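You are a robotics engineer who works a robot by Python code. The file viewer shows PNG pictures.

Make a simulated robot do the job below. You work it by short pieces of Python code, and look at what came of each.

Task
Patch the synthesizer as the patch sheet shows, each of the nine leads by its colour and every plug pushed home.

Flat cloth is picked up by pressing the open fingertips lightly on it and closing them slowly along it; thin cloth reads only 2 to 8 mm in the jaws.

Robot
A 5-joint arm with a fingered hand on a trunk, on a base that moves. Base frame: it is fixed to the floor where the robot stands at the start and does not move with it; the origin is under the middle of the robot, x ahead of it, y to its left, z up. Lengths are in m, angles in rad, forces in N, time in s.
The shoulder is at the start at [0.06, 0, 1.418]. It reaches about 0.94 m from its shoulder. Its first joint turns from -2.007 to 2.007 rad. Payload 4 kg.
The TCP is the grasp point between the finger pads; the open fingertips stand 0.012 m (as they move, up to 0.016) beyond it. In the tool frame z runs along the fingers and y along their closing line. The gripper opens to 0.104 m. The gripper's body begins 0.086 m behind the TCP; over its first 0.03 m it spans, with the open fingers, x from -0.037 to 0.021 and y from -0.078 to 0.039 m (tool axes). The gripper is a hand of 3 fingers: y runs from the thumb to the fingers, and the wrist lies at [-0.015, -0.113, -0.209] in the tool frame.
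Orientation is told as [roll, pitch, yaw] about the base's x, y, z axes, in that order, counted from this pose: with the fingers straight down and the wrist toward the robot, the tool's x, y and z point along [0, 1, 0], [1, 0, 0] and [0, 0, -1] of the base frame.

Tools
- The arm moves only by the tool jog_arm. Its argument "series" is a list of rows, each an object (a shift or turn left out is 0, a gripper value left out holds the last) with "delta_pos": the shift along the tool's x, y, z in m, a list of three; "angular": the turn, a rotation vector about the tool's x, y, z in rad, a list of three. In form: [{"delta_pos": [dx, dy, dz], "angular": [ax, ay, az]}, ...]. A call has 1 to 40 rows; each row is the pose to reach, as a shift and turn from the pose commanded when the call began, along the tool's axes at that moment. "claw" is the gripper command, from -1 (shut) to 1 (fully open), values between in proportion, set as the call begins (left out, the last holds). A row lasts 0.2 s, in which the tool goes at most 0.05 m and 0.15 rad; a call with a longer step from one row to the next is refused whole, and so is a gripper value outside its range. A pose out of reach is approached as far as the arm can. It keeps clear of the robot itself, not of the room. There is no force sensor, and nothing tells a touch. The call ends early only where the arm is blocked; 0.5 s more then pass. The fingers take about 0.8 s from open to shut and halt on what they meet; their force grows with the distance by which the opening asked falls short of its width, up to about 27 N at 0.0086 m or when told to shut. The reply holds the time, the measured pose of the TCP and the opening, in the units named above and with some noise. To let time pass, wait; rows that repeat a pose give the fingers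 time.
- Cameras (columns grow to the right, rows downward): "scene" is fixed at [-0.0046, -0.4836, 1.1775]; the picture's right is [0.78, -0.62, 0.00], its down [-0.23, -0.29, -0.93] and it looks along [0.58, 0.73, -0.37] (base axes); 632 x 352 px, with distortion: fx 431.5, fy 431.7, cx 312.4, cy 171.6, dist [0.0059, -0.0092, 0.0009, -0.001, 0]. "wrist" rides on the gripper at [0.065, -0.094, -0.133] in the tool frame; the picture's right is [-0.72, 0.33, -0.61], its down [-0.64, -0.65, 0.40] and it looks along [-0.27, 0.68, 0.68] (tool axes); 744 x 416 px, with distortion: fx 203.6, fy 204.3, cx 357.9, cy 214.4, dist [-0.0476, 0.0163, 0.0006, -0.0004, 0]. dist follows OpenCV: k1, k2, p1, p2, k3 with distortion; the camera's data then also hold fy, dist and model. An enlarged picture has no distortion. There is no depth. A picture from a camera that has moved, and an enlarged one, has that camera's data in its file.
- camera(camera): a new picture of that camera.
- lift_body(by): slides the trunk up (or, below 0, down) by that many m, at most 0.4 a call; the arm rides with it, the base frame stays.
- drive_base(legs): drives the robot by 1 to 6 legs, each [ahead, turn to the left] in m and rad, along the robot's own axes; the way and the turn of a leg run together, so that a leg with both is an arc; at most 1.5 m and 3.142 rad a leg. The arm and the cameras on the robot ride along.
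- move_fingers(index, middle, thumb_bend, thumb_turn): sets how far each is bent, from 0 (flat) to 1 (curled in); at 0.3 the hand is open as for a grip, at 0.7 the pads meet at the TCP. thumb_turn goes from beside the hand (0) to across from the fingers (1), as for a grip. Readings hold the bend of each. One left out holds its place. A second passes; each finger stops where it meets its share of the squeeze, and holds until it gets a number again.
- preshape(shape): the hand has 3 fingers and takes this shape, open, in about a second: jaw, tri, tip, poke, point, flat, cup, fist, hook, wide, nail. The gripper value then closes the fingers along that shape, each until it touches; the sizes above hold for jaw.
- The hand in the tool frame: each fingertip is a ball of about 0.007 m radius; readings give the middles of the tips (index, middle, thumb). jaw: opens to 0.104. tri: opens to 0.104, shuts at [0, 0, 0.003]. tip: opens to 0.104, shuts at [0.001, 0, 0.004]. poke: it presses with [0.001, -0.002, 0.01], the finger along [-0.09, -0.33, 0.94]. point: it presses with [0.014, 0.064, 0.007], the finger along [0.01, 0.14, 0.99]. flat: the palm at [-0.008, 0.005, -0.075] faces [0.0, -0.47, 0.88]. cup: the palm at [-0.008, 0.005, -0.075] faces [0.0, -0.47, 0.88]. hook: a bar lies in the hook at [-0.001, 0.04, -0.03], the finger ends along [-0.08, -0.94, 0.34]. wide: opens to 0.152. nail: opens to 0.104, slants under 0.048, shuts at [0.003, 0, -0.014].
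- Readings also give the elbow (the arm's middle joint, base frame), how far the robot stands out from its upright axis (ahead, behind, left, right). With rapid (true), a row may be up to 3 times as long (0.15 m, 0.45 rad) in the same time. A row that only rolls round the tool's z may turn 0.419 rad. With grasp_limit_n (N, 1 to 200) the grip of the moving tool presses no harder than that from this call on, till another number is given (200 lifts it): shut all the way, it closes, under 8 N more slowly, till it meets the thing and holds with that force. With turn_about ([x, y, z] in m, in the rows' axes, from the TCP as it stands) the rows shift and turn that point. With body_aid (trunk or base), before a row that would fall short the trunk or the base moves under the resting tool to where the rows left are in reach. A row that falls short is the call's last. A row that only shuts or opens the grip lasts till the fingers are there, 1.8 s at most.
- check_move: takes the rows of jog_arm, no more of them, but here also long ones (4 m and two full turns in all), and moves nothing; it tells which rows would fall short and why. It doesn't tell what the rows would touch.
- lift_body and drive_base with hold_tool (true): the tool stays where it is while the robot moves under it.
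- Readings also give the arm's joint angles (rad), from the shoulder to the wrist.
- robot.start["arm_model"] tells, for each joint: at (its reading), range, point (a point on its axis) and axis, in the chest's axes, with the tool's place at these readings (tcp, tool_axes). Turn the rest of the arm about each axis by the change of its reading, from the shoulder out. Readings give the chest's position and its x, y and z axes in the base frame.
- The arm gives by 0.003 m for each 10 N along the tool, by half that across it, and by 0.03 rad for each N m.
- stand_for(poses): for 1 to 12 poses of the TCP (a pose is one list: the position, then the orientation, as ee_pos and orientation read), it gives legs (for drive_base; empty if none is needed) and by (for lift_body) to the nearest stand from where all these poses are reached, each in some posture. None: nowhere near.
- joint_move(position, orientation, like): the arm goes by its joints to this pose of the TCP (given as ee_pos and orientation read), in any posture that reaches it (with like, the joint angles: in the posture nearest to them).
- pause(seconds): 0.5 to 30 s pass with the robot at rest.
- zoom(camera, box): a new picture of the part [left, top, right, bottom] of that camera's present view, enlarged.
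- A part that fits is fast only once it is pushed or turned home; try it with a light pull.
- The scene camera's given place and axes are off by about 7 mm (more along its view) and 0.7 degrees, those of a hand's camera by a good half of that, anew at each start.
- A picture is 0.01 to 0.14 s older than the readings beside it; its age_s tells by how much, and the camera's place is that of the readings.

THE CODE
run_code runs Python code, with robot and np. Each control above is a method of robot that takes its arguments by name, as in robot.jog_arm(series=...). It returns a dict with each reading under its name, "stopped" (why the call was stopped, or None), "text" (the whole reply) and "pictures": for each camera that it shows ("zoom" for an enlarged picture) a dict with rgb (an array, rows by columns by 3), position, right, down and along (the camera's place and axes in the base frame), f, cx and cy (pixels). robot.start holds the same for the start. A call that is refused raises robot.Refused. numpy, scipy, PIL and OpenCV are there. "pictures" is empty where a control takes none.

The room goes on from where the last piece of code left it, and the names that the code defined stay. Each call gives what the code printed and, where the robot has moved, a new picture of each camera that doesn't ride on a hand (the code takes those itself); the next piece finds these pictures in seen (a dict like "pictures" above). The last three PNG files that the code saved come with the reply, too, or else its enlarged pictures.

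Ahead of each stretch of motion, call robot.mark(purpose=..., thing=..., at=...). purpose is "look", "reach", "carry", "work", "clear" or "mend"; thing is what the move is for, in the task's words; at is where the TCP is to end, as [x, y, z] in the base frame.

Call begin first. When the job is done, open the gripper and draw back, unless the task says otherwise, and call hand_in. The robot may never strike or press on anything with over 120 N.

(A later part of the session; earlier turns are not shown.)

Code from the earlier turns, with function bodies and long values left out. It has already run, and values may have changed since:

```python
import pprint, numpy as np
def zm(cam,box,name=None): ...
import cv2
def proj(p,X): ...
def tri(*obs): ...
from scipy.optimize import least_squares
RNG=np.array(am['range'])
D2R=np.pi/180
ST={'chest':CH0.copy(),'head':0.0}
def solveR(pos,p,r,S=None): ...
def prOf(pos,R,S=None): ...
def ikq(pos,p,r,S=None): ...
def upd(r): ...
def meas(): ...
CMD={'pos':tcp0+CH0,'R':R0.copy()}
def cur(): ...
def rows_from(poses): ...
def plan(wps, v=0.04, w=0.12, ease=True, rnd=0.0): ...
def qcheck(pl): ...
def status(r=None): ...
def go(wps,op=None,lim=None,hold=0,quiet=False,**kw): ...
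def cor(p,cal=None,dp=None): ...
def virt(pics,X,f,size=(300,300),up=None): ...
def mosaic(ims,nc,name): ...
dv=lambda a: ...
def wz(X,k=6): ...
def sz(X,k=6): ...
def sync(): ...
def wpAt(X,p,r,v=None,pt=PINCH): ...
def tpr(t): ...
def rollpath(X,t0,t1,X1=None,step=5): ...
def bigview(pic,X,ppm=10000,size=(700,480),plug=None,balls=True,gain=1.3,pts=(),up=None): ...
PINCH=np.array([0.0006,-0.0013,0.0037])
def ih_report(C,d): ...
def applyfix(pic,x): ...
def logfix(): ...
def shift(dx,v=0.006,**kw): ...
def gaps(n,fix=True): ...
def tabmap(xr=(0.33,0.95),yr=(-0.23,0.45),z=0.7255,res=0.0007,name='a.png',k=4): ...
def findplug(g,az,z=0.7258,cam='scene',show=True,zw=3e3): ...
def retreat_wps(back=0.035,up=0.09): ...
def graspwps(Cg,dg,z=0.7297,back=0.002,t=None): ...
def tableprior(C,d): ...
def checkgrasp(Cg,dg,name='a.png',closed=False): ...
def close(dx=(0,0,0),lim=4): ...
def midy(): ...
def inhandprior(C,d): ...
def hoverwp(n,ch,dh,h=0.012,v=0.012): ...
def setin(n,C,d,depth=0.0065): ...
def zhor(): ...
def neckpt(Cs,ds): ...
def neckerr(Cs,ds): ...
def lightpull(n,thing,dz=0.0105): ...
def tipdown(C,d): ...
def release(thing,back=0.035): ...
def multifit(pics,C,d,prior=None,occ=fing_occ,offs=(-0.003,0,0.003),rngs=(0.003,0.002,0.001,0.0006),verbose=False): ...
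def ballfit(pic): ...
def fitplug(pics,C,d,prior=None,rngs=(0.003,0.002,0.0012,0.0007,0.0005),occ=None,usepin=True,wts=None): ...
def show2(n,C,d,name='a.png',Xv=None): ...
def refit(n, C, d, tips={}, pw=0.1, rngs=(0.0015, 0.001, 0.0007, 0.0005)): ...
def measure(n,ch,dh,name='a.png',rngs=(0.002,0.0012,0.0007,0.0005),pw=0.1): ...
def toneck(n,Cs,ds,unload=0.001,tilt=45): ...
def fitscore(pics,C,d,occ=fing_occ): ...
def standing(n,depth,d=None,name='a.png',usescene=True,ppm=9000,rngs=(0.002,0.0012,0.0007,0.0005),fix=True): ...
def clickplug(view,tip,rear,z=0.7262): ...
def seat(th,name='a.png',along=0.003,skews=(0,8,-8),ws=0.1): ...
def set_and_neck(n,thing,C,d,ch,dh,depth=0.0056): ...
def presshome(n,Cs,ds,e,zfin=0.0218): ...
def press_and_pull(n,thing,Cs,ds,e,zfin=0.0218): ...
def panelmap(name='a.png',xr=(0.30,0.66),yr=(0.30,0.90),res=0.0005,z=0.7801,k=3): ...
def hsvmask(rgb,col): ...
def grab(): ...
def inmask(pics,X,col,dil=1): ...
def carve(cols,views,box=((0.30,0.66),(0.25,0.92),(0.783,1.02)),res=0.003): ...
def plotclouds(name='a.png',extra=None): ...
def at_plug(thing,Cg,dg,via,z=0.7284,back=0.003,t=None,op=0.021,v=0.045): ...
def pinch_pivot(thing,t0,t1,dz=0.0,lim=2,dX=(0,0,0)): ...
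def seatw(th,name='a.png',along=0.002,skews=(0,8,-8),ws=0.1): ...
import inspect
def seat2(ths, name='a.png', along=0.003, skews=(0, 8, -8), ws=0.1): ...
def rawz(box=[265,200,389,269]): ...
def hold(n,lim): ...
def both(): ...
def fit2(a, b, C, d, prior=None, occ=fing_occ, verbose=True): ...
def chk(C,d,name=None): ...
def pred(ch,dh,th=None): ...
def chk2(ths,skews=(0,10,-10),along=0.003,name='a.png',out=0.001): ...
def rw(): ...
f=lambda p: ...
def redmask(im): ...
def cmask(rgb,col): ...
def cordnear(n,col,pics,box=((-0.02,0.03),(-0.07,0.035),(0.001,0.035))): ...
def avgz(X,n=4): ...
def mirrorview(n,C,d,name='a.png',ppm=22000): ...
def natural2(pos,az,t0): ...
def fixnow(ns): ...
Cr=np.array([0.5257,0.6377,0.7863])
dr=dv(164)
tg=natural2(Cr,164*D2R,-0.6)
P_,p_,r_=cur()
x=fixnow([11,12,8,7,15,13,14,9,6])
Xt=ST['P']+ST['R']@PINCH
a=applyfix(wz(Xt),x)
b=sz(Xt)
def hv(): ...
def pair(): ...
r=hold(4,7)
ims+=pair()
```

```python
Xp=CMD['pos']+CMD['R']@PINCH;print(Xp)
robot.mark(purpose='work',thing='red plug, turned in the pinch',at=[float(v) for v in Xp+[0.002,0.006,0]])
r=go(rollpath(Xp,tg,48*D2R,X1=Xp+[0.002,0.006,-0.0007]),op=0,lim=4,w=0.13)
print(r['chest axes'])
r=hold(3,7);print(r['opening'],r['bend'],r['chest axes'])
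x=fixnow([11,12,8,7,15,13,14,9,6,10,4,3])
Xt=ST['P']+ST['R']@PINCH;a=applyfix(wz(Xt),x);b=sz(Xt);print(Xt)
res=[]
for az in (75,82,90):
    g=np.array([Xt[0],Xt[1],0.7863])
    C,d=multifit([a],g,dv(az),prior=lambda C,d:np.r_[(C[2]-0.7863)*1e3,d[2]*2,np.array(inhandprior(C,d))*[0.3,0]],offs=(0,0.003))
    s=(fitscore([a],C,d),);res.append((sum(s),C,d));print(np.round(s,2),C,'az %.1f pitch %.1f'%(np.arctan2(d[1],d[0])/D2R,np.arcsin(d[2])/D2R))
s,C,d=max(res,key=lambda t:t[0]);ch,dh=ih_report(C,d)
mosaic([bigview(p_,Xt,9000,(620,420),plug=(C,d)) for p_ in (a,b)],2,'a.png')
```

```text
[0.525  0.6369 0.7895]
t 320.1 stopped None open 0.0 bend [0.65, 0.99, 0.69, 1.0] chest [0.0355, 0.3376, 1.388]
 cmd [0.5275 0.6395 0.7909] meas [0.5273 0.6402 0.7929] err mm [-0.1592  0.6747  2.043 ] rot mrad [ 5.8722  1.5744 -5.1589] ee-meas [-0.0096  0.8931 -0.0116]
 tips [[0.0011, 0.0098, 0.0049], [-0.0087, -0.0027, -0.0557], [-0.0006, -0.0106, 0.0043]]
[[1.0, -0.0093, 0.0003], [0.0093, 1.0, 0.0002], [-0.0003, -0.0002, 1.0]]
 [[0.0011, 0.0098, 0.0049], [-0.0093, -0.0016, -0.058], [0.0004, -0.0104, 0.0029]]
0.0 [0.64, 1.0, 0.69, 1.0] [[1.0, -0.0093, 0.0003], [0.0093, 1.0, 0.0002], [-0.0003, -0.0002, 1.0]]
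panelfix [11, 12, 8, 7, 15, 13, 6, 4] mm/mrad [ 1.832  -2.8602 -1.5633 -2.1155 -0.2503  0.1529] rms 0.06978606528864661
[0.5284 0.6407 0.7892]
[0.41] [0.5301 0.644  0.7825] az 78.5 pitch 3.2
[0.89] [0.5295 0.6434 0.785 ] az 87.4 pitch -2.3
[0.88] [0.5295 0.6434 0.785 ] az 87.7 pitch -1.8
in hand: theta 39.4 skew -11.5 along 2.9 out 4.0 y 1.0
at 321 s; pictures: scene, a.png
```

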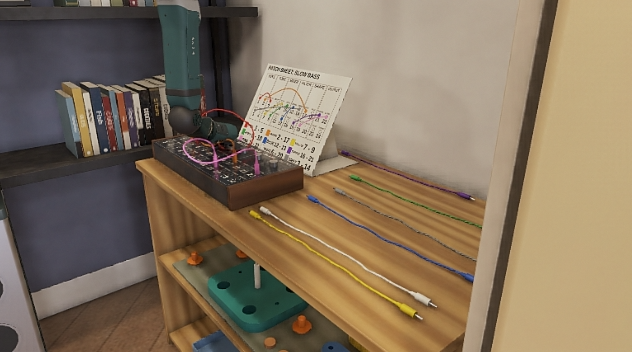

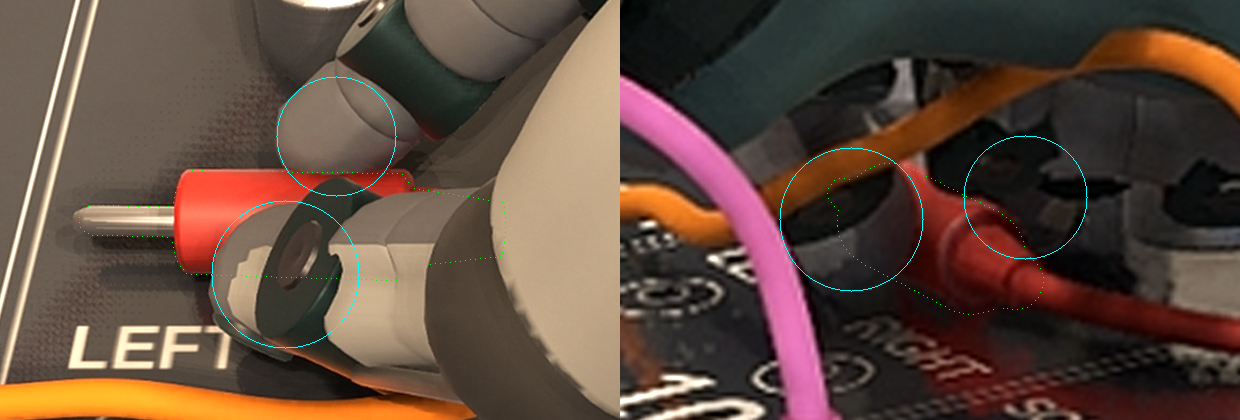

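```python
robot.mark(purpose='carry',thing='red lead, second plug to jack 1',at=[float(x) for x in hoverwp(1,ch,dh)[0]])
def seatL(ths,skews=(0,-8),along=0.002):
    Xt=ST['P']+ST['R']@PINCH;a=wz(Xt);cands=[]
    for t in np.atleast_1d(ths):
      o=ST['R']@np.array([-np.cos(t),0,np.sin(t)])*np.sign(t)
      for sk in skews:
        d0=ST['R']@np.array([np.sin(t),np.tan(sk*D2R),np.cos(t)]);d0/=np.linalg.norm(d0)
        C,d=multifit([a],Xt+along*d0+0.003*o,d0,prior=lambda C,d:np.array(inhandprior(C,d))*[0.5,0.02],offs=(-0.002,0.002));cands.append((fitscore([a],C,d),C,d))
    s,C,d=max(cands,key=lambda t:t[0]);print('score %.2f'%s,end=' ');ch,dh=ih_report(C,d)
    return C,d,ch,dh,bigview(a,Xt,9000,(620,420),plug=(C,d))
C,d,ch,dh,im0=seatL([40*D2R],skews=(-10,))
r=shift([0,0,0.009],v=0.004)
C,d,ch,dh,im1=seatL([40*D2R,50*D2R]);print(r['chest axes'])
mosaic([im0,im1],2,'a.png')
```

```text
score 0.85 in hand: theta 41.1 skew -13.0 along 6.6 out 4.8 y 1.0
t 322.2 stopped None open 0.001 bend [0.7, 0.98, 0.69, 1.0] chest [0.0358, 0.3381, 1.388]
 cmd [0.5275 0.6395 0.7999] meas [0.5276 0.6386 0.7998] err mm [ 0.1725 -0.9601 -0.1017] rot mrad [ 0.4046 -0.6719 -3.683 ] ee-meas [-0.3413  1.8278  1.2331]
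 tips [[0.0018, 0.005, 0.0034], [-0.0073, -0.0033, -0.0549], [-0.0005, -0.0081, 0.0029]]
score 0.28 in hand: theta 147.6 skew -39.5 along 30.4 out 9.3 y -0.2
[[1.0, -0.0093, 0.0], [0.0093, 1.0, -0.0002], [0.0, 0.0002, 1.0]]
at 322 s; pictures: scene, a.png
```

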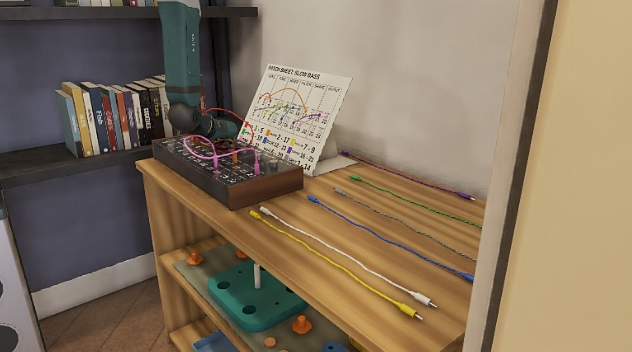

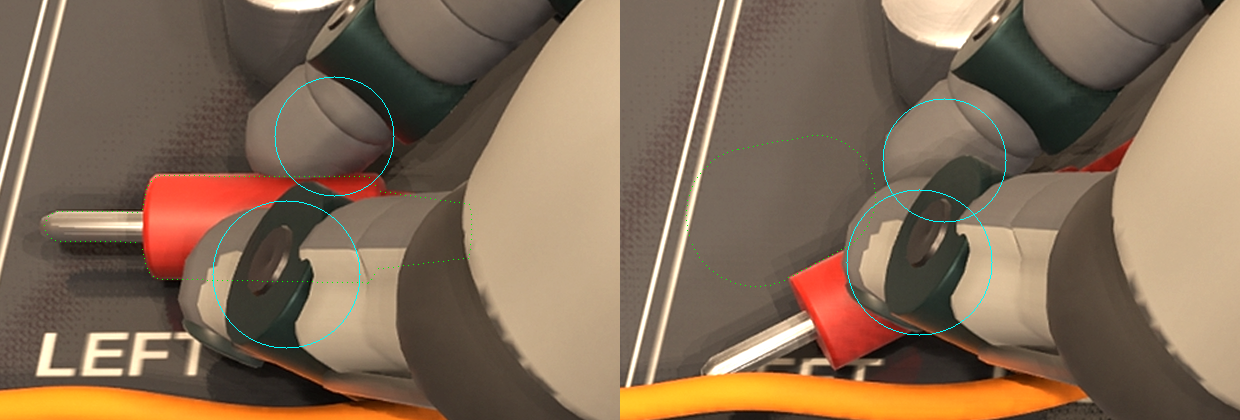

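```python
Xp=CMD['pos']+CMD['R']@PINCH
robot.mark(purpose='mend',thing='red lead, second plug taken again',at=[0.526,0.638,0.792])
X1=np.array([0.532,0.642,0.826])
wps=[wpAt(Xp+[0,0,0.012],*tpr(46*D2R),0.012)]+rollpath(Xp+[0,0,0.012],46*D2R,-30*D2R,X1=X1)
r=go(wps,op=0.02,lim=4,w=0.135,rnd=0.6)
x=fixnow([11,12,8,7,15,13,14,9,6,10])
def colfit(pics,col,g,azs,z,span=0.012,pitch=(0,),w=None):
    # coarse search: the body's pixels should have the lead's colour, a ring round it should not
    best=[];ms=[cv2.GaussianBlur(hsvmask(p_['rgb'],col).astype(np.float32),(0,0),1.5) for p_ in pics]
    for az in azs:
      for pt in pitch:
        d=dv(az)*np.cos(pt*D2R)+[0,0,np.sin(pt*D2R)]
        for dx in np.arange(-span,span+1e-6,0.002):
          for dy in np.arange(-span,span+1e-6,0.002):
            C=np.array([g[0]+dx,g[1]+dy,z]);s=0
            for p_,m in zip(pics,ms):
                u=C-p_['position'];n=np.cross(u,d);n/=np.linalg.norm(n)
                ts=np.linspace(-0.011,0.011,6)[:,None]
                I=np.vstack([C+ts*d+k*n for k in (-0.0045,0,0.0045)]);O=np.vstack([C+ts*d+k*n for k in (-0.008,0.008)]+[C+0.022*d+np.array([[-1],[1]])*0.004*n])
                f=lambda X:(lambda uv:m[np.clip(uv[:,1],0,m.shape[0]-1),np.clip(uv[:,0],0,m.shape[1]-1)].mean())(np.round(proj(p_,X)).astype(int))
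                s+=f(I)-f(O)
            best.append((s,C,d))
    return max(best,key=lambda t:t[0])
g=np.array([0.526,0.638,0.7863]);a=applyfix(wz(g,5),x);b=sz(g)
s,C,d=colfit([a],'red',g,range(120,191,10),0.7863);print(s,C,d)
C,d=multifit([a],C,d,prior=lambda C,d:[(C[2]-0.7863)*3e3,d[2]*10],offs=(-0.002,0,0.002),rngs=(0.002,0.0012,0.0007))
print(fitscore([a],C,d),C,np.arctan2(d[1],d[0])/D2R)
mosaic([bigview(p_,C,6000,(620,420),plug=(C,d),balls=False,up=[0,0,1]) for p_ in (a,b)],2,'a.png');Cr,dr=C,d
zm('scene',[130,60,340,177],'b.png')
```

```text
t 326.3 stopped None open 0.0209 bend [0.62, 0.93, 0.62, 1.0] chest [0.036, 0.3374, 1.3891]
 cmd [0.5312 0.6437 0.8295] meas [0.5321 0.6443 0.8285] err mm [ 0.931   0.5958 -1.0095] rot mrad [ 2.3985  2.6681 -1.3053] ee-meas [-1.2206  0.2297  0.8053]
 tips [[0.0001, 0.0176, 0.004], [-0.0082, -0.0044, -0.0473], [0.0002, -0.0174, 0.0022]]
panelfix [11, 12, 8, 7, 15, 13, 14, 9, 6, 10] mm/mrad [ 1.2209 -3.0761 -1.0154 -1.917   0.6879 -0.8208] rms 0.059247362896791916
0.7457055 [0.536  0.64   0.7863] [-0.9848  0.1736  0.    ]
0.4130144584359723 [0.536  0.64   0.7863] 171.0419039073009
at 326 s; pictures: scene, a.png, b.png
```

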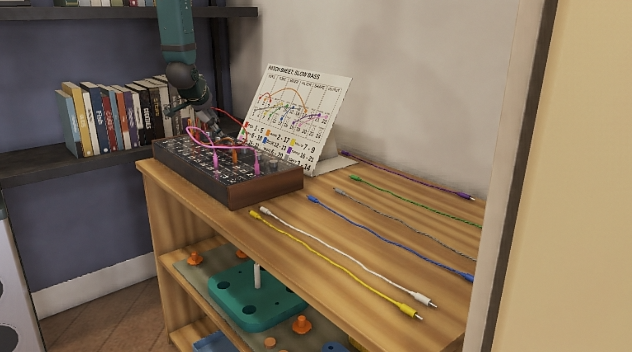

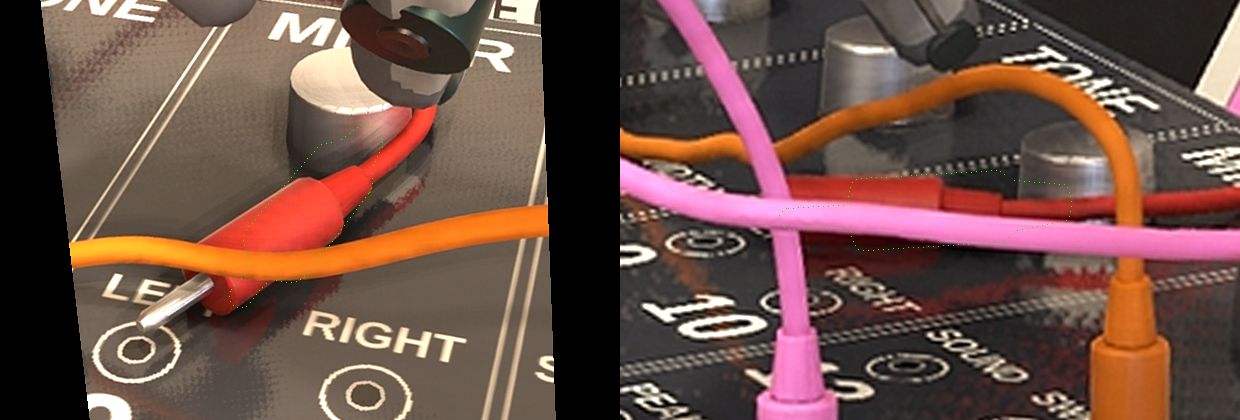

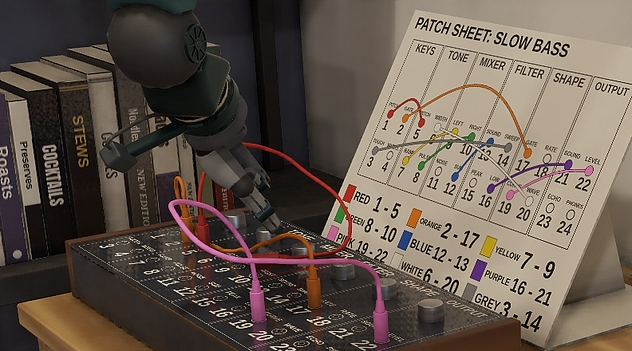

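```python
def bview(pic,X,ppm,size,up=None): return virt([pic],X,np.linalg.norm(X-pic['position'])*ppm,size,up=up)
v=bview(a,Cr,6000,(620,420),[0,0,1])
C,d=clickplug(v,(142,323),(367,175),z=0.7863);print(C,d)
C,d=multifit([a,b],C,d,prior=lambda C,d:[(C[2]-0.7863)*3e3,d[2]*10],offs=(-0.001,0,0.001),rngs=(0.0015,0.001,0.0006))
print(fitscore([a],C,d),fitscore([b],C,d),C,np.arctan2(d[1],d[0])/D2R)
mosaic([bigview(p_,C,6000,(620,420),plug=(C,d),balls=False,up=[0,0,1]) for p_ in (a,b)],2,'a.png');Cr,dr=C,d
print(ST['P']-CMD['pos'], natural2(Cr,np.arctan2(d[1],d[0]),-0.5)/D2R)
```

```text
Traceback (most recent call last):
  File "code148", line 3, in <module>
    C,d=clickplug(v,(142,323),(367,175),z=0.7863);print(C,d)
        ~~~~~~~~~^^^^^^^^^^^^^^^^^^^^^^^^^^^^^^^^
  File "code79", line 3, in clickplug
    t=onz(view,tip,z);q=onz(view,rear,z);d=(t-q)/np.linalg.norm(t-q);return t-d*(PL['L']/2+PL['pl']),d
  File "code4", line 28, in onz
    o,d=ray(p,uv);return o+d*(z-o[2])/d[2]
        ~~~^^^^^^
TypeError: 'numpy.ndarray' object is not callable
at 326 s; pictures: none, as the robot has not moved
```

```python
import types,dis
bad=set()
for k,fn in list(globals().items()):
    if isinstance(fn,types.FunctionType):
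        try: src=inspect.getsource(fn)
        except Exception: continue
        def codes(c):
            yield c
            for q in c.co_consts:
                if isinstance(q,types.CodeType): yield from codes(q)
        for c in codes(fn.__code__):
            for ins in dis.get_instructions(c):
                if ins.opname=='LOAD_GLOBAL' and ins.argval in globals() and not callable(globals()[ins.argval]) and not isinstance(globals()[ins.argval],types.ModuleType): bad.add((ins.argval,k))
import collections
dd_=collections.defaultdict(list)
for n_,k in bad: dd_[n_].append(k)
print(dict(dd_))
```

```text
{'ST': ['gaps', 'ballfit', 'fixnow', 'shoulder', 'logfix', 'tableprior', 'lift', 'show2', 'panelfix', 'inhand', 'chk2', 'seat2', 'midy', 'aimpt', 'standing', 'pred', 'tipsW', 'rawz', 'fing_occ', 'aim', 'at_plug', 'seat', 'seatw', 'measure', 'checkgrasp', 'press_and_pull', 'chk', 'applyfix', 'zhor', 'status', 'upd', 'ikq', 'neckerr', 'refit', 'presshome', 'seatL', 'meas'], 'CMD': ['pinch_pivot', 'sync', 'presshome', 'rows_from', 'gaps', 'lightpull', 'logfix', 'lift', 'toneck', 'set_and_neck', 'retreat_wps', 'aimpt', 'go', 'cur', 'close', 'aim', 'at_plug', 'status', 'measure'], 'LOG': ['upd'], 'PINCH': ['seat2', 'pred', 'rawz', 'chk', 'pinchpt', 'at_plug', 'seat', 'ih_report', 'seatw', 'checkgrasp', 'pinch_pivot', 'graspwps', 'neckerr', 'presshome', 'seatL', 'inhandprior', 'gaps', 'ballfit', 'tableprior', 'toneck', 'chk2'], 'JK': ['mirrorview', 'show2', 'set_and_neck', 'panelfix', 'jackpics', 'standing', 'cordnear', 'plotclouds', 'measure', 'setin', 'near', 'refit', 'presshome', 'hoverwp', 'scenefix', 'jackprior', 'gapview', 'gaps'], 'CAM_R': ['campic', 'toolpose'], 'WT': ['ikq', 'solveR', 'prOf'], 'robot': ['drive', 'zat', 'pinch_pivot', 'panelmap', 'presshome', 'meas',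 'lightpull', 'hv', 'grip', 'toneck', 'lift', 'release', 'set_and_neck', 'jackpics', 'hold', 'rawz', 'go', 'rw', 'close', 'zm', 'at_plug'], 'PL': ['plugparts', 'neckpt', 'tipof', 'edgeres', 'clickplug', 'fitscore', 'standing', 'fitplug'], 'D2R': ['jackguess', 'rollpath', 'seat', 'ih_report', 'seatw', 'measure', 'multifit', 'chk', 'colfit', 'pinch_pivot', 'findplug', 'fit2', 'seatL', 'dv', 'toneck', 'chk2', 'seat2'], 'USED': ['gaps', 'fixnow', 'standing', 'plotclouds', 'setin', 'measure'], 'ET': ['at_plug'], 'PT': ['fk'], 'CAL': ['logfix', 'BA', 'cor'], 'wp': ['campic'], 'BASEPIC': ['BA', 'camdir'], 'Xp': ['f'], 'VIEW': ['show2', 'refit'], 'RB': ['R2ori', 'ori2R'], 'Xt': ['pair', 'both'], 'CAM_T': ['toolpose', 'campic'], 'RNG': ['qcheck'], 'RREF': ['mkR', 'prOf', 'solveR'], 'SC': ['tabmap', 'zat', 'isscene'], 'AX': ['fk'], 'pv': ['tpr', 'natural'], 'q0': ['fk'], 'O2': ['ikq'], 'R0': ['fk'], 'ZT': ['tipdown'], 'POSE': ['BA'], 'L2': ['ikq'], 'ray': ['tri', 'addpt', 'onz', 'refit'], 'CRGB': ['plotclouds'], 'O1': ['ikq'], 'FIXLOG': ['logfix'], 'OBS': ['addpt', 'BA'], 'RING': ['findjack'], 'tcp0': ['fk'], 'L1': ['ikq'], 'CLOUD': ['plotclouds', 'carve'], 'E0': ['hoverwp']}
at 326 s; pictures: none, as the robot has not moved
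```

```python
def ray(p,uv):
    x=(uv[0]-p['cx'])/p['f'];y=(uv[1]-p['cy'])/p.get('fy',p['f'])
    if p.get('dist') is not None:
        x,y=cv2.undistortPoints(np.array([[[x,y]]],float),np.eye(3),np.array(p['dist'],float))[0,0]
    d=x*np.array(p['right'])+y*np.array(p['down'])+np.array(p['along']);return np.array(p['position']),d/np.linalg.norm(d)
v=bview(a,Cr,6000,(620,420),[0,0,1])
C,d=clickplug(v,(142,323),(367,175),z=0.7863);print(C,d)
C,d=multifit([a,b],C,d,prior=lambda C,d:[(C[2]-0.7863)*3e3,d[2]*10],offs=(-0.001,0,0.001),rngs=(0.0015,0.001,0.0006))
print(fitscore([a],C,d),fitscore([b],C,d),C,np.arctan2(d[1],d[0])/D2R)
mosaic([bigview(p_,C,6000,(620,420),plug=(C,d),balls=False,up=[0,0,1]) for p_ in (a,b)],2,'a.png');Cr,dr=C,d
print(ST['P']-CMD['pos'], natural2(Cr,np.arctan2(d[1],d[0]),-0.5)/D2R)
```

```text
[0.5263 0.6445 0.7863] [-0.8935  0.4491  0.    ]
0.7731071306058409 0.6108842008695414 [0.5258 0.6446 0.7862] 153.62797728567114
[ 0.0022 -0.0025 -0.002 ] -22.73945611591131
at 326 s; pictures: a.png
```

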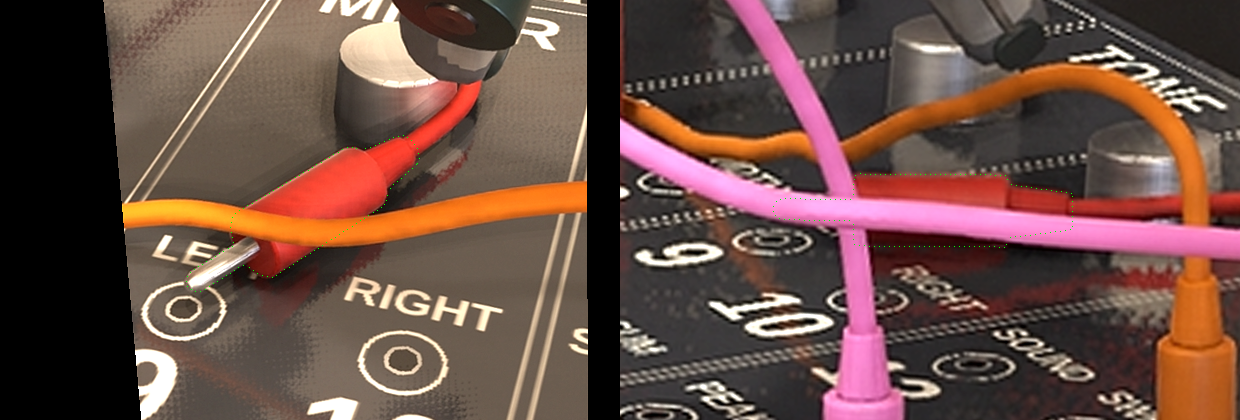

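```python
tg=-22.7*D2R
Xg=Cr-0.003*dr;Xg[2]=0.7883;Xg=Xg-np.array([0.0024,-0.0022,-0.0012])
r=go([wpAt(Xg+[0.006,-0.002,0.018],*tpr(tg),0.012),wpAt(Xg+[0.001,0,0.008],*tpr(tg),0.008),wpAt(Xg,*tpr(tg),0.004)],op=0.016,lim=4,rnd=0.6)
x=fixnow([11,12,8,7,15,13,14,9,6])
Xt=ST['P']+ST['R']@PINCH;a=applyfix(wz(Xt),x);b=sz(Xt)
ih_report(Cr,dr);print(Xt,r['chest axes'])
mosaic([bigview(p_,Xt,9000,(620,420),plug=(Cr,dr)) for p_ in (a,b)],2,'a.png')
for X_,t_ in (([0.315,0.70,0.76],-28),([0.305,0.70,0.64],-35),([0.30,0.70,0.58],-42)):
    w_=wpAt(X_,*tpr(t_*D2R));print(qcheck(plan([w_])))
```

```text
t 328.2 stopped None open 0.0135 bend [0.62, 0.93, 0.65, 1.0] chest [0.0359, 0.3373, 1.3892]
 cmd [0.525  0.6464 0.793 ] meas [0.5265 0.6464 0.7937] err mm [ 1.5369 -0.002   0.7255] rot mrad [ 4.3152 -0.0451 -2.6874] ee-meas [-0.9892  0.0389 -0.731 ]
 tips [[0.001, 0.0161, 0.0048], [-0.0092, -0.0032, -0.0483], [0.0001, -0.0155, 0.0031]]
panelfix [11, 12, 8, 7, 15, 13, 14, 9, 6] mm/mrad [ 0.4852 -2.8848 -1.7487 -2.3836  0.334  -1.8696] rms 0.05368912967131814
in hand: theta 112.8 skew -0.1 along 2.4 out 2.1 y 1.9
[0.5271 0.6418 0.7883] [[1.0, -0.0093, 0.0], [0.0093, 1.0, -0.0001], [0.0, 0.0001, 1.0]]
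[]
[]
[]
at 329 s; pictures: scene, a.png
```

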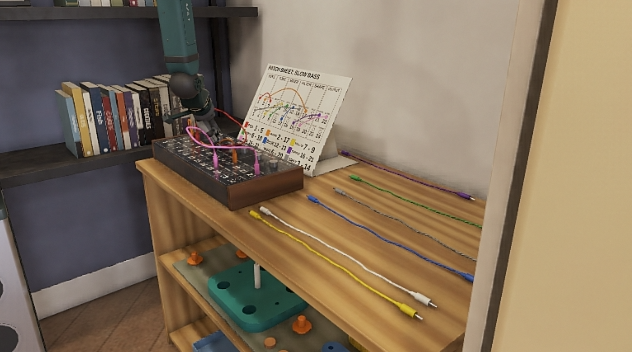

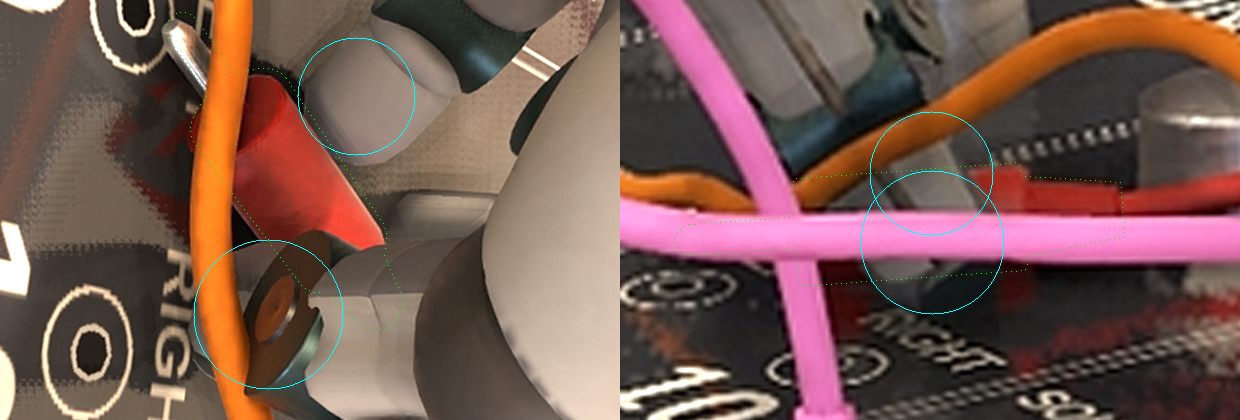

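```python
r=close([0,0,-0.0003],lim=3)
Xp=CMD['pos']+CMD['R']@PINCH
robot.mark(purpose='mend',thing='red plug, drawn forward to hang over the table edge',at=[0.305,0.70,0.64])
r=go([wpAt(Xp+[0.002,-0.001,0.019],*tpr(tg),0.008),wpAt(Xp+[0.016,-0.006,0.026],*tpr(tg),0.012),wpAt(Xp+[0.012,-0.004,0.055],*tpr(tg),0.02)],rnd=0.5)
C,d,ch,dh,im1=seatL([100*D2R,115*D2R,130*D2R],skews=(0,-10))
mosaic([im1,cv2.resize(zm('scene',[130,60,340,177])['rgb'],(620,345))],2,'a.png')
```

```text
t 330.4 stopped None open 0.0002 bend [0.64, 0.96, 0.7, 1.0] chest [0.0356, 0.3372, 1.3891]
 cmd [0.525  0.6464 0.7927] meas [0.5257 0.6456 0.7949] err mm [ 0.7754 -0.7955  2.2292] rot mrad [ 5.1137 -1.2907 -3.2043] ee-meas [-0.0277  1.3324 -1.4347]
 tips [[0.0012, 0.0102, 0.0051], [-0.0076, -0.0045, -0.0514], [-0.0003, -0.0107, 0.0044]]
t 332.2 stopped None open 0.0002 bend [0.64, 0.96, 0.7, 1.0] chest [0.0361, 0.3373, 1.3891]
 cmd [0.536  0.6418 0.8476] meas [0.537  0.6418 0.8474] err mm [ 1.0226  0.0327 -0.1511] rot mrad [ 2.2224 -1.2056 -1.4634] ee-meas [-1.0201  0.5172 -0.315 ]
 tips [[0.0012, 0.0102, 0.0051], [-0.0076, -0.0045, -0.0514], [0.0006, -0.0101, 0.0043]]
score 0.74 in hand: theta 116.8 skew -1.6 along 1.2 out 4.9 y 1.4
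at 332 s; pictures: scene, a.png
```

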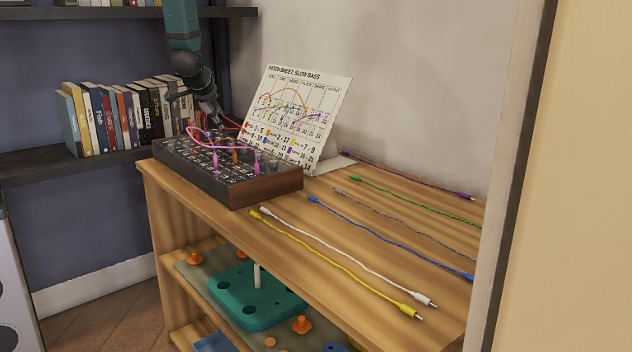

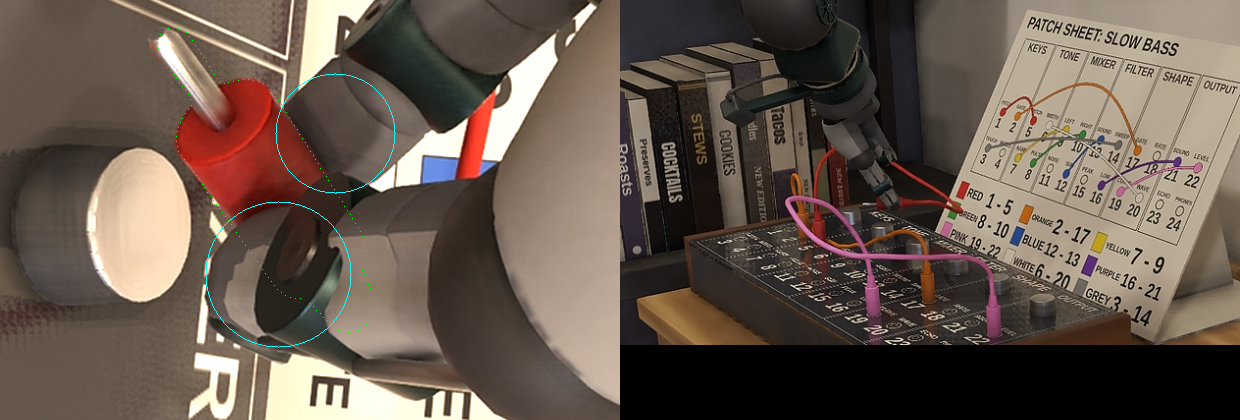

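```python
wps=[wpAt([0.47,0.655,0.862],*tpr(-24*D2R)),wpAt([0.39,0.675,0.845],*tpr(-26*D2R)),wpAt([0.315,0.695,0.775],*tpr(-30*D2R)),wpAt([0.295,0.70,0.70],*tpr(-34*D2R)),wpAt([0.30,0.70,0.645],*tpr(-38*D2R),0.02)]
r=go(wps,v=0.028,w=0.11,rnd=0.8)
C,d,ch,dh,im1=seatL([50*D2R,70*D2R,90*D2R,110*D2R],skews=(0,))
mosaic([im1,cv2.resize(zm('scene',[80,90,330,229])['rgb'],(620,345)),robot.camera(camera='wrist')['pictures']['wrist']['rgb'][:,:620]],2,'a.png')
```

```text
t 335.7 stopped None open 0.0002 bend [0.7, 0.97, 0.7, 1.0] chest [0.0359, 0.3373, 1.3892]
 cmd [0.2977 0.6998 0.648 ] meas [0.2968 0.6993 0.661 ] err mm [-0.8159 -0.477  12.974 ] rot mrad [ -8.6216  22.3686 -12.3532] ee-meas [-0.2362  1.3037 -0.2683]
 tips [[0.0012, 0.0053, 0.0035], [-0.0071, -0.0042, -0.0534], [-0.0001, -0.0066, 0.0035]]
score 0.19 in hand: theta 124.6 skew -16.0 along -23.9 out 13.2 y 0.6
at 339 s; pictures: scene, a.png
```

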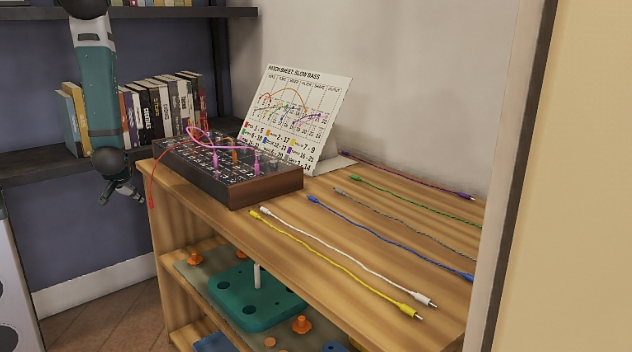

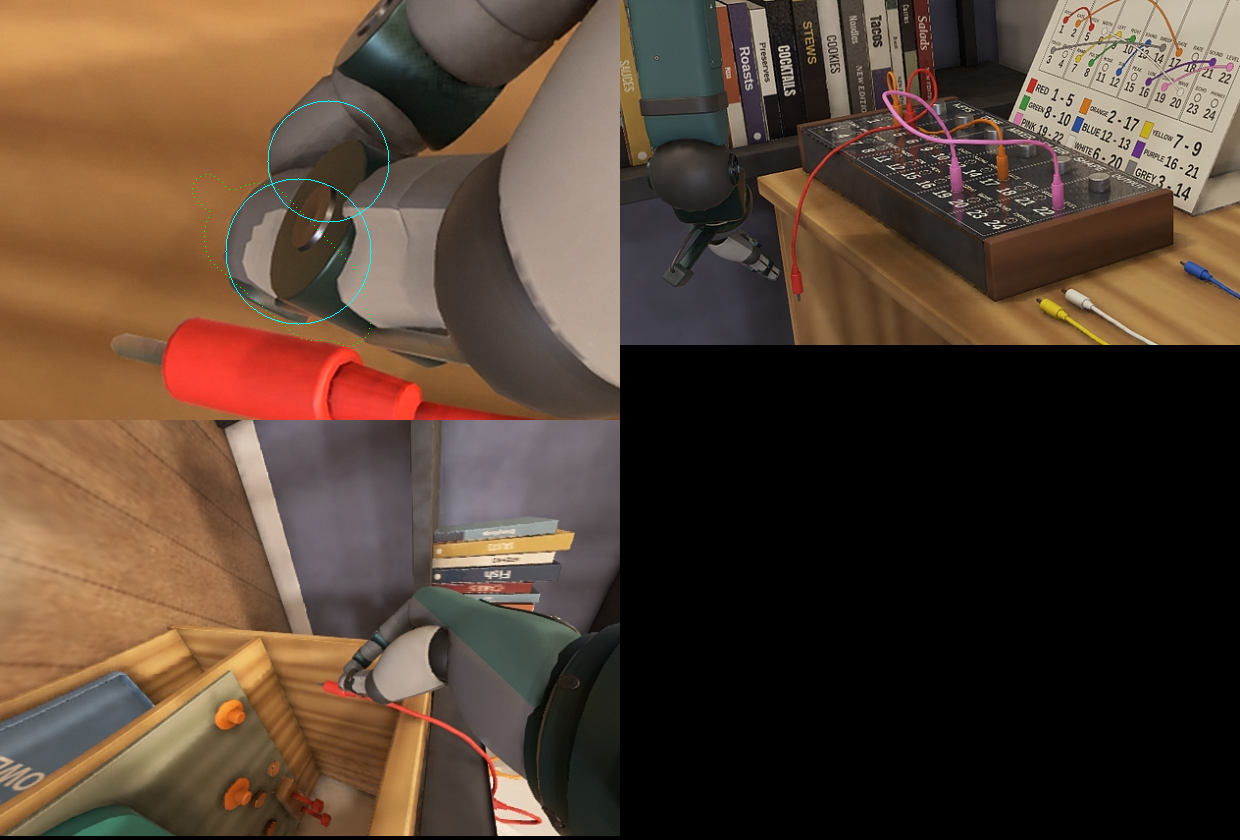

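```python
print(r['text']);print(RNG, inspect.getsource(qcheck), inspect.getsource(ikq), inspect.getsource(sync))
P,R=meas();ST['P'],ST['R']=P,R
pw=cor(robot.camera(camera='wrist')['pictures']['wrist']);ps=cor(robot.camera(camera='scene')['pictures']['scene'])
X,ms=tri((pw,(338,270)),(ps,(151,203.5)));print(X,ms)
a=wz(X);b=sz(X)
C,d,Cs_,ds_=fit2(a,b,X,np.array([0,0,-1.]));C,d,Cs_,ds_=fit2(a,b,C,d)
mosaic([bigview(p_,C,6000,(620,420),plug=(c_,d_),balls=True,up=[0,0,1]) for p_,c_,d_ in zip((a,b),Cs_,ds_)],2,'a.png');print(ST['P']+ST['R']@PINCH)
```

```text
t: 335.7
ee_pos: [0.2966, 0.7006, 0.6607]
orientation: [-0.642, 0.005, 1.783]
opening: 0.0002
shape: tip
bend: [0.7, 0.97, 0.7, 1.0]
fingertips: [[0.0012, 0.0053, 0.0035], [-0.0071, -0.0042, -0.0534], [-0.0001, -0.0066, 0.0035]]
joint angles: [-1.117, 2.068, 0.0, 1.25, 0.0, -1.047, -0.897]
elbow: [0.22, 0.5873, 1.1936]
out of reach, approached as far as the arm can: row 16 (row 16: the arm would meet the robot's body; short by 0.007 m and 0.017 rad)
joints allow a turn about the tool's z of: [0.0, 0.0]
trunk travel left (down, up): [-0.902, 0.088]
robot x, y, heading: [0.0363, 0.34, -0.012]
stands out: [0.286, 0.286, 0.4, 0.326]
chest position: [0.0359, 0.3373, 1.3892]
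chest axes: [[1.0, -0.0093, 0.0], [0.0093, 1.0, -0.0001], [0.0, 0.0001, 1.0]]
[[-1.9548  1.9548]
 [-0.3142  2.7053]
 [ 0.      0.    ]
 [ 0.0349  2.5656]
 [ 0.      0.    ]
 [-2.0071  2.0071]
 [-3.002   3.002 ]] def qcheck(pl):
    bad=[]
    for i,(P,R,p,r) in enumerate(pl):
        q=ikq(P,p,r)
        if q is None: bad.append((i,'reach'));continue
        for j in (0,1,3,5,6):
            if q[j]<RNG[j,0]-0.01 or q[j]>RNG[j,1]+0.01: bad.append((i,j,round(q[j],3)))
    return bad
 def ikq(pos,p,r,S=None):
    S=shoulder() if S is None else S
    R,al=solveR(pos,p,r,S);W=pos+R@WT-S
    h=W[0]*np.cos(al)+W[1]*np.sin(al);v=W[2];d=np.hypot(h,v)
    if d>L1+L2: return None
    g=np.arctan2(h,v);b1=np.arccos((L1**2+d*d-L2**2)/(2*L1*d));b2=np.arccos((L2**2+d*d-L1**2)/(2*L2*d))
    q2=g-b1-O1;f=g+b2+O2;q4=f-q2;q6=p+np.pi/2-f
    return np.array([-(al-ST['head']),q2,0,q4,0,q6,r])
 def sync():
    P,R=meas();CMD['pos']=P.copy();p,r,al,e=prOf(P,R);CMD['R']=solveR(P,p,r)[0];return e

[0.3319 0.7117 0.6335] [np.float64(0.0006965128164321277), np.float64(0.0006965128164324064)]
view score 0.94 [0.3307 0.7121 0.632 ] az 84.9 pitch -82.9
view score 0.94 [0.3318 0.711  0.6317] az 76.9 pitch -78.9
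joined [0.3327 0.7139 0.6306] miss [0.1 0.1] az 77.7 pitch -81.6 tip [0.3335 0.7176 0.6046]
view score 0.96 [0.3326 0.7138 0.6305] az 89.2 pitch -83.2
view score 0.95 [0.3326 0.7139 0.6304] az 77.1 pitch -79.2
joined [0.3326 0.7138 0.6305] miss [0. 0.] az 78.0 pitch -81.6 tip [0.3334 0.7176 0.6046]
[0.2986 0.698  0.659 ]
at 339 s; pictures: a.png
```

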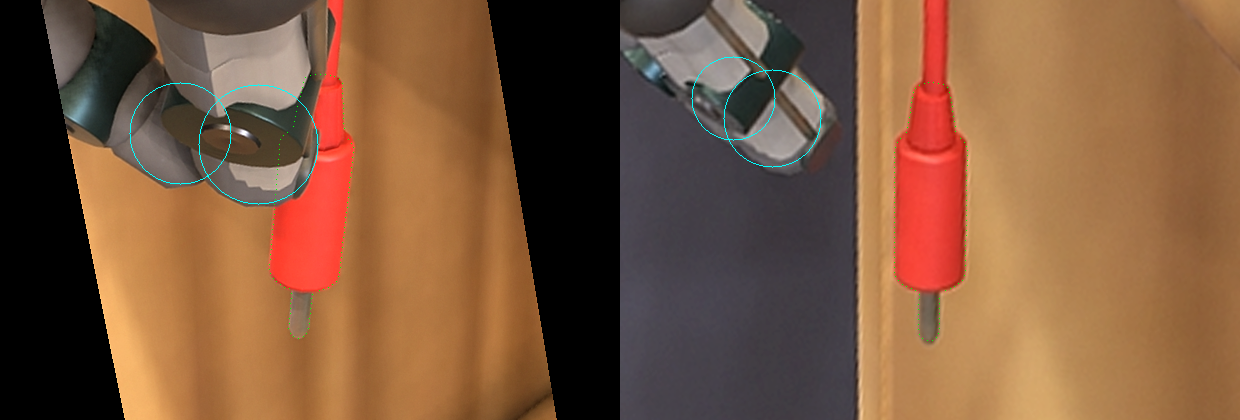

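```python
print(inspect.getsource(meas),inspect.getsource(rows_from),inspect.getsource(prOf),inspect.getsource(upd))
Ch,dhang=C.copy(),d.copy()
print(sync(),cur())
def airpose(C,d,theta,back=0.002,out=0.001,E=np.zeros(3),y=0.0):
    # commanded pose that pinches a free plug (C,d) with no skew and the given in-hand angle
    dh_=np.array([np.sin(theta),0,np.cos(theta)]);o=np.array([-np.cos(theta),0,np.sin(theta)])*np.sign(theta)
    ch_=PINCH+back*dh_+out*o+[0,y,0]
    p,r=tpr(-theta)
    f=lambda x:(lambda R:np.r_[(x[:3]+E+R@ch_-C)*1e3,(R@dh_-d)*100])(solveR(x[:3],x[3],x[4])[0])
    s=least_squares(f,np.r_[C,p,r]);return (s.x[:3],s.x[3],s.x[4])
wg=airpose(Ch,dhang,42*D2R,y=0.0008);print(wg,tpr(-42*D2R))
for dz in (0,0.03):
    w_=(wg[0]+[0,0,dz],wg[1],wg[2])
    print(robot.check_move(series=rows_from([(w_[0],solveR(*w_)[0])]))['text'])
```

```text
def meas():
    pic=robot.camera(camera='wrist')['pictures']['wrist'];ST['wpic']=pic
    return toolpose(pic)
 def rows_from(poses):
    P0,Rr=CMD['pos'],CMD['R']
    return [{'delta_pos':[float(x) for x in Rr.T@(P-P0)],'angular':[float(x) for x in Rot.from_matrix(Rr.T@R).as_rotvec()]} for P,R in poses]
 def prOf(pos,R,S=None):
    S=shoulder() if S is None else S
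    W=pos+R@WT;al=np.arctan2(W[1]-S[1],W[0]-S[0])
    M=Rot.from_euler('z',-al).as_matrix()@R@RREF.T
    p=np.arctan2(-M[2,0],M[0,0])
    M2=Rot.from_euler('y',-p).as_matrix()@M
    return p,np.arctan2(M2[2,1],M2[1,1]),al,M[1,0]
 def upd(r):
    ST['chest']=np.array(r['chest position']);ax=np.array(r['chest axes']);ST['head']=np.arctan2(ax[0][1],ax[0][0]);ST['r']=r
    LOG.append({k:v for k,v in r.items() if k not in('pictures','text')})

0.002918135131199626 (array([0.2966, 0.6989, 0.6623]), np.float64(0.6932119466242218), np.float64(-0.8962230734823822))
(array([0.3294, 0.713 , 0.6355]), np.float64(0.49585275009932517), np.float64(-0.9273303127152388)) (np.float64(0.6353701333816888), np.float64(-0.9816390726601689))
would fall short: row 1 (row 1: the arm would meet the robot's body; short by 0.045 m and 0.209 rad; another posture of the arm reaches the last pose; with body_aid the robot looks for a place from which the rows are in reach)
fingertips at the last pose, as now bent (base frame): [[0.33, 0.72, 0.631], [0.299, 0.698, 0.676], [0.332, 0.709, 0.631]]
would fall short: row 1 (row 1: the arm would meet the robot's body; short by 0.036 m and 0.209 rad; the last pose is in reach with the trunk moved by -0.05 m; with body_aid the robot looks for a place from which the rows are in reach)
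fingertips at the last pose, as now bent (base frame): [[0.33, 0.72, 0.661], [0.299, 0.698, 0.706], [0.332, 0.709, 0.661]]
at 339 s; pictures: scene
```

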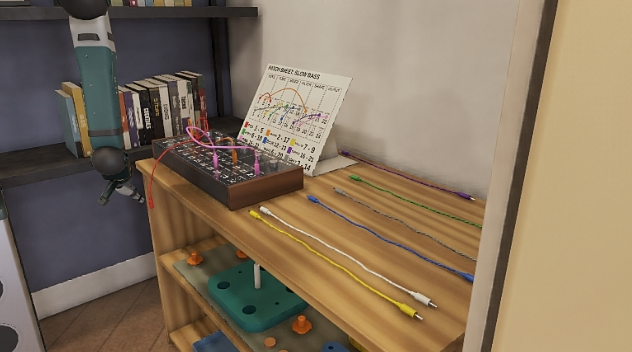

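```python
robot.mark(purpose='reach',thing='red lead, hanging plug',at=[float(v) for v in wg[0]])
r=robot.lift_body(by=-0.11,hold_tool=True);upd(r);print(r['stopped'],r['joint angles'],r['ee_pos']);status(r)
print(sync())
wg=airpose(Ch,dhang,42*D2R,y=0.0008);Rg=solveR(*wg)[0];zh=Rg[:,2]*[1,1,0];zh/=np.linalg.norm(zh)
wps=[(wg[0]-0.026*zh+[0,0,0.004],wg[1],wg[2],0.012),(wg[0]-0.012*zh,wg[1],wg[2],0.01),(wg[0],wg[1],wg[2],0.006)]
print(robot.check_move(series=rows_from([(w_[0],solveR(*w_[:3])[0]) for w_ in wps]))['text'])
```

```text
None [-1.117, 1.74, 0.0, 1.714, 0.0, -1.189, -0.897] [0.2963, 0.6998, 0.6613]
t 341.0 stopped None open 0.0002 bend [0.7, 0.97, 0.7, 1.0] chest [0.0354, 0.3386, 1.2811]
 cmd [0.2966 0.6989 0.6623] meas [0.2966 0.6983 0.6618] err mm [-0.0106 -0.582  -0.4851] rot mrad [0.6325 1.3116 0.8721] ee-meas [-0.3151  1.509  -0.491 ]
 tips [[0.0012, 0.0053, 0.0035], [-0.0071, -0.0042, -0.0534], [-0.0001, -0.0066, 0.0035]]
0.006691155248692941
every row is in reach
fingertips at the last pose, as now bent (base frame): [[0.33, 0.72, 0.632], [0.299, 0.699, 0.677], [0.332, 0.709, 0.632]]
at 341 s; pictures: scene
```

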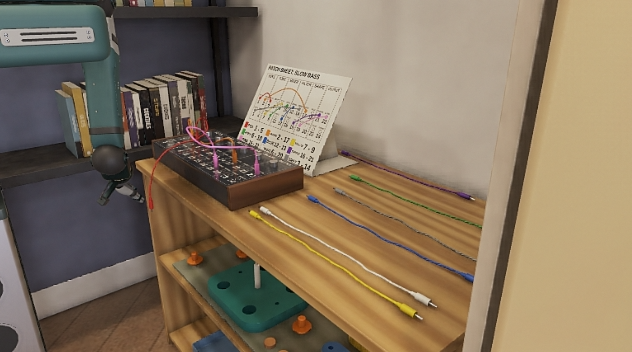

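```python
r=go(wps,op=0.023,lim=4,w=0.08,rnd=0.5)
def aircheck(C,d,name='a.png'):
    P,R=meas();ST['P'],ST['R']=P,R
    Xt=P+R@PINCH;a=wz(Xt);b=sz(Xt)
    C,d,Cs_,ds_=fit2(a,b,C,d,verbose=False);C,d,Cs_,ds_=fit2(a,b,C,d,verbose=False)
    print('scores %.2f %.2f'%(fitscore([a],Cs_[0],ds_[0]),fitscore([b],Cs_[1],ds_[1])),'C',C,'d',d);ch,dh=ih_report(C,d)
    mosaic([bigview(p_,Xt,9000,(620,420),plug=(c_,d_)) for p_,c_,d_ in zip((a,b),Cs_,ds_)],2,name)
    return C,d,ch,dh
C,d,ch,dh=aircheck(Ch,dhang)
```

```text
t 342.9 stopped None open 0.0221 bend [0.61, 0.93, 0.62, 1.0] chest [0.0354, 0.3386, 1.281]
 cmd [0.3294 0.713  0.6355] meas [0.3296 0.7138 0.6351] err mm [ 0.222   0.7906 -0.3658] rot mrad [2.7611 1.7274 1.3016] ee-meas [-0.7329  1.0916 -0.9267]
 tips [[0.0004, 0.0184, 0.0035], [-0.0077, -0.0034, -0.0464], [0.0005, -0.0197, 0.0035]]
scores 0.96 0.96 C [0.3316 0.7137 0.6293] d [ 0.018   0.1288 -0.9915]
in hand: theta 42.8 skew -0.9 along 2.7 out -0.4 y 0.1
at 343 s; pictures: scene, a.png
```

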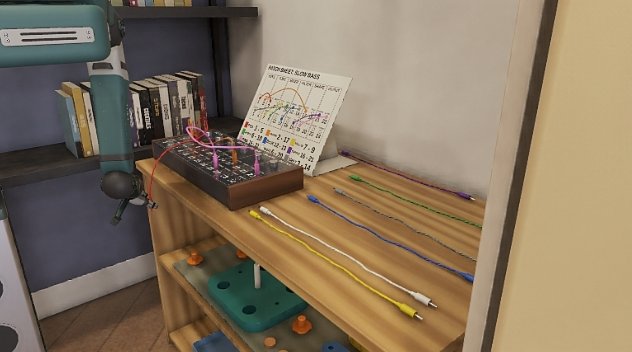

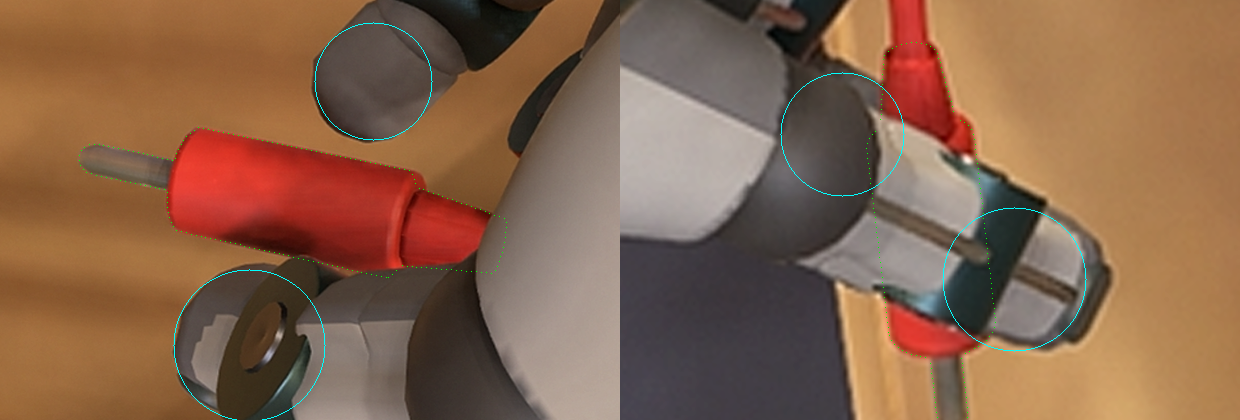

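```python
r=close(-0.001*zh,lim=3)
C,d,ch,dh=aircheck(C,d)
```

```text
t 344.2 stopped None open 0.0061 bend [0.67, 0.95, 0.67, 1.0] chest [0.0354, 0.3386, 1.281]
 cmd [0.3285 0.7127 0.6355] meas [0.3296 0.7137 0.6351] err mm [ 1.145   1.0262 -0.3794] rot mrad [2.5699 1.6454 0.0117] ee-meas [-0.8067  1.0703 -0.9131]
 tips [[0.0005, 0.0096, 0.0043], [-0.0078, -0.0028, -0.052], [0.0001, -0.0111, 0.0025]]
scores 0.96 0.94 C [0.3301 0.7173 0.6259] d [ 0.0331  0.098  -0.9946]
in hand: theta 42.2 skew -2.8 along 6.3 out -1.4 y 3.7
at 344 s; pictures: scene, a.png
```

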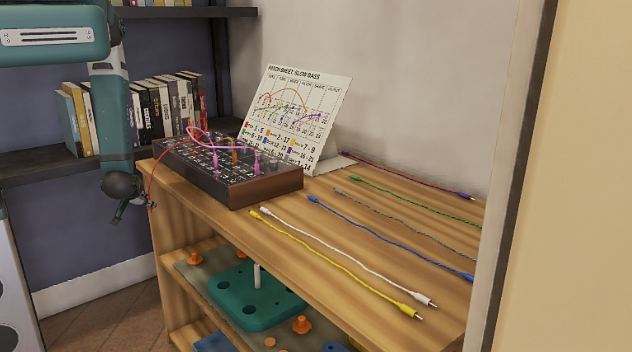

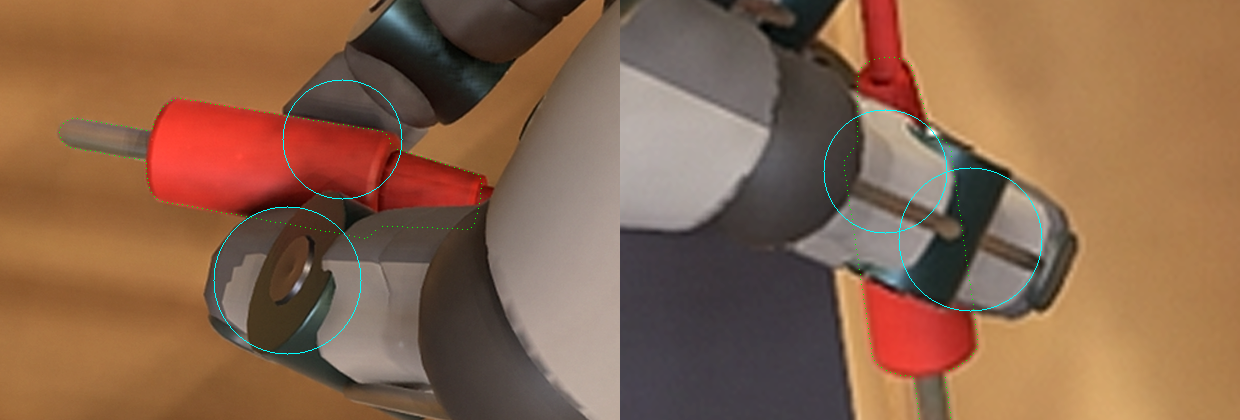

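```python
def seatY(ths,skews=(0,),along=0.002,y0=0.0007,outs=(0.001,)):
    # hand camera only; the plug is taken to be midway between the pads
    P,R=meas();ST['P'],ST['R']=P,R
    Xt=P+R@PINCH;a=wz(Xt);cands=[]
    pr=lambda C,d:[((R.T@(C-P))[1]-PINCH[1]-y0-(R.T@d)[1]*((R.T@(C-P)-PINCH)@(R.T@d)))*3e3]
    for t in np.atleast_1d(ths):
      o=R@np.array([-np.cos(t),0,np.sin(t)])*np.sign(t)
      for sk in skews:
       for ou in outs:
        d0=R@np.array([np.sin(t),np.tan(sk*D2R),np.cos(t)]);d0/=np.linalg.norm(d0)
        C,d=multifit([a],Xt+along*d0+ou*o+y0*R[:,1],d0,prior=pr,offs=(-0.002,0.002));cands.append((fitscore([a],C,d),C,d))
    s,C,d=max(cands,key=lambda t:t[0]);print('score %.2f'%s,end=' ');ch,dh=ih_report(C,d)
    return C,d,ch,dh,bigview(a,Xt,9000,(620,420),plug=(C,d))
C,d,ch,dh,im0=seatY([42*D2R],outs=(-0.003,-0.006),along=0.004)
o_=CMD['R']@np.array([-np.cos(42*D2R),0,np.sin(42*D2R)]);y_=CMD['R'][:,1]
P_,p_,r_=cur()
r=go([(P_,p_,r_),(P_-0.0058*o_-0.0032*y_+[0,0,0.0008],p_,r_,0.003)],op=0.021,lim=4,hold=2)
C,d,ch,dh,im1=seatY([42*D2R],outs=(0.001,))
mosaic([im0,im1],2,'a.png')
```

```text
score 0.91 in hand: theta 41.7 skew -2.1 along 3.9 out -5.2 y 1.1
t 345.5 stopped None open 0.0194 bend [0.61, 0.93, 0.62, 1.0] chest [0.0354, 0.3386, 1.281]
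 cmd [0.3234 0.7086 0.6355] meas [0.3236 0.7105 0.6348] err mm [ 0.2529  1.9034 -0.7162] rot mrad [5.5287 5.6017 0.5624] ee-meas [-1.3096 -0.2539 -0.7198]
 tips [[0.0001, 0.0178, 0.0039], [-0.0093, -0.0035, -0.0467], [-0.0004, -0.0183, 0.0025]]
score 0.82 in hand: theta 33.3 skew 5.4 along 9.3 out -0.8 y 1.2
at 346 s; pictures: scene, a.png
```

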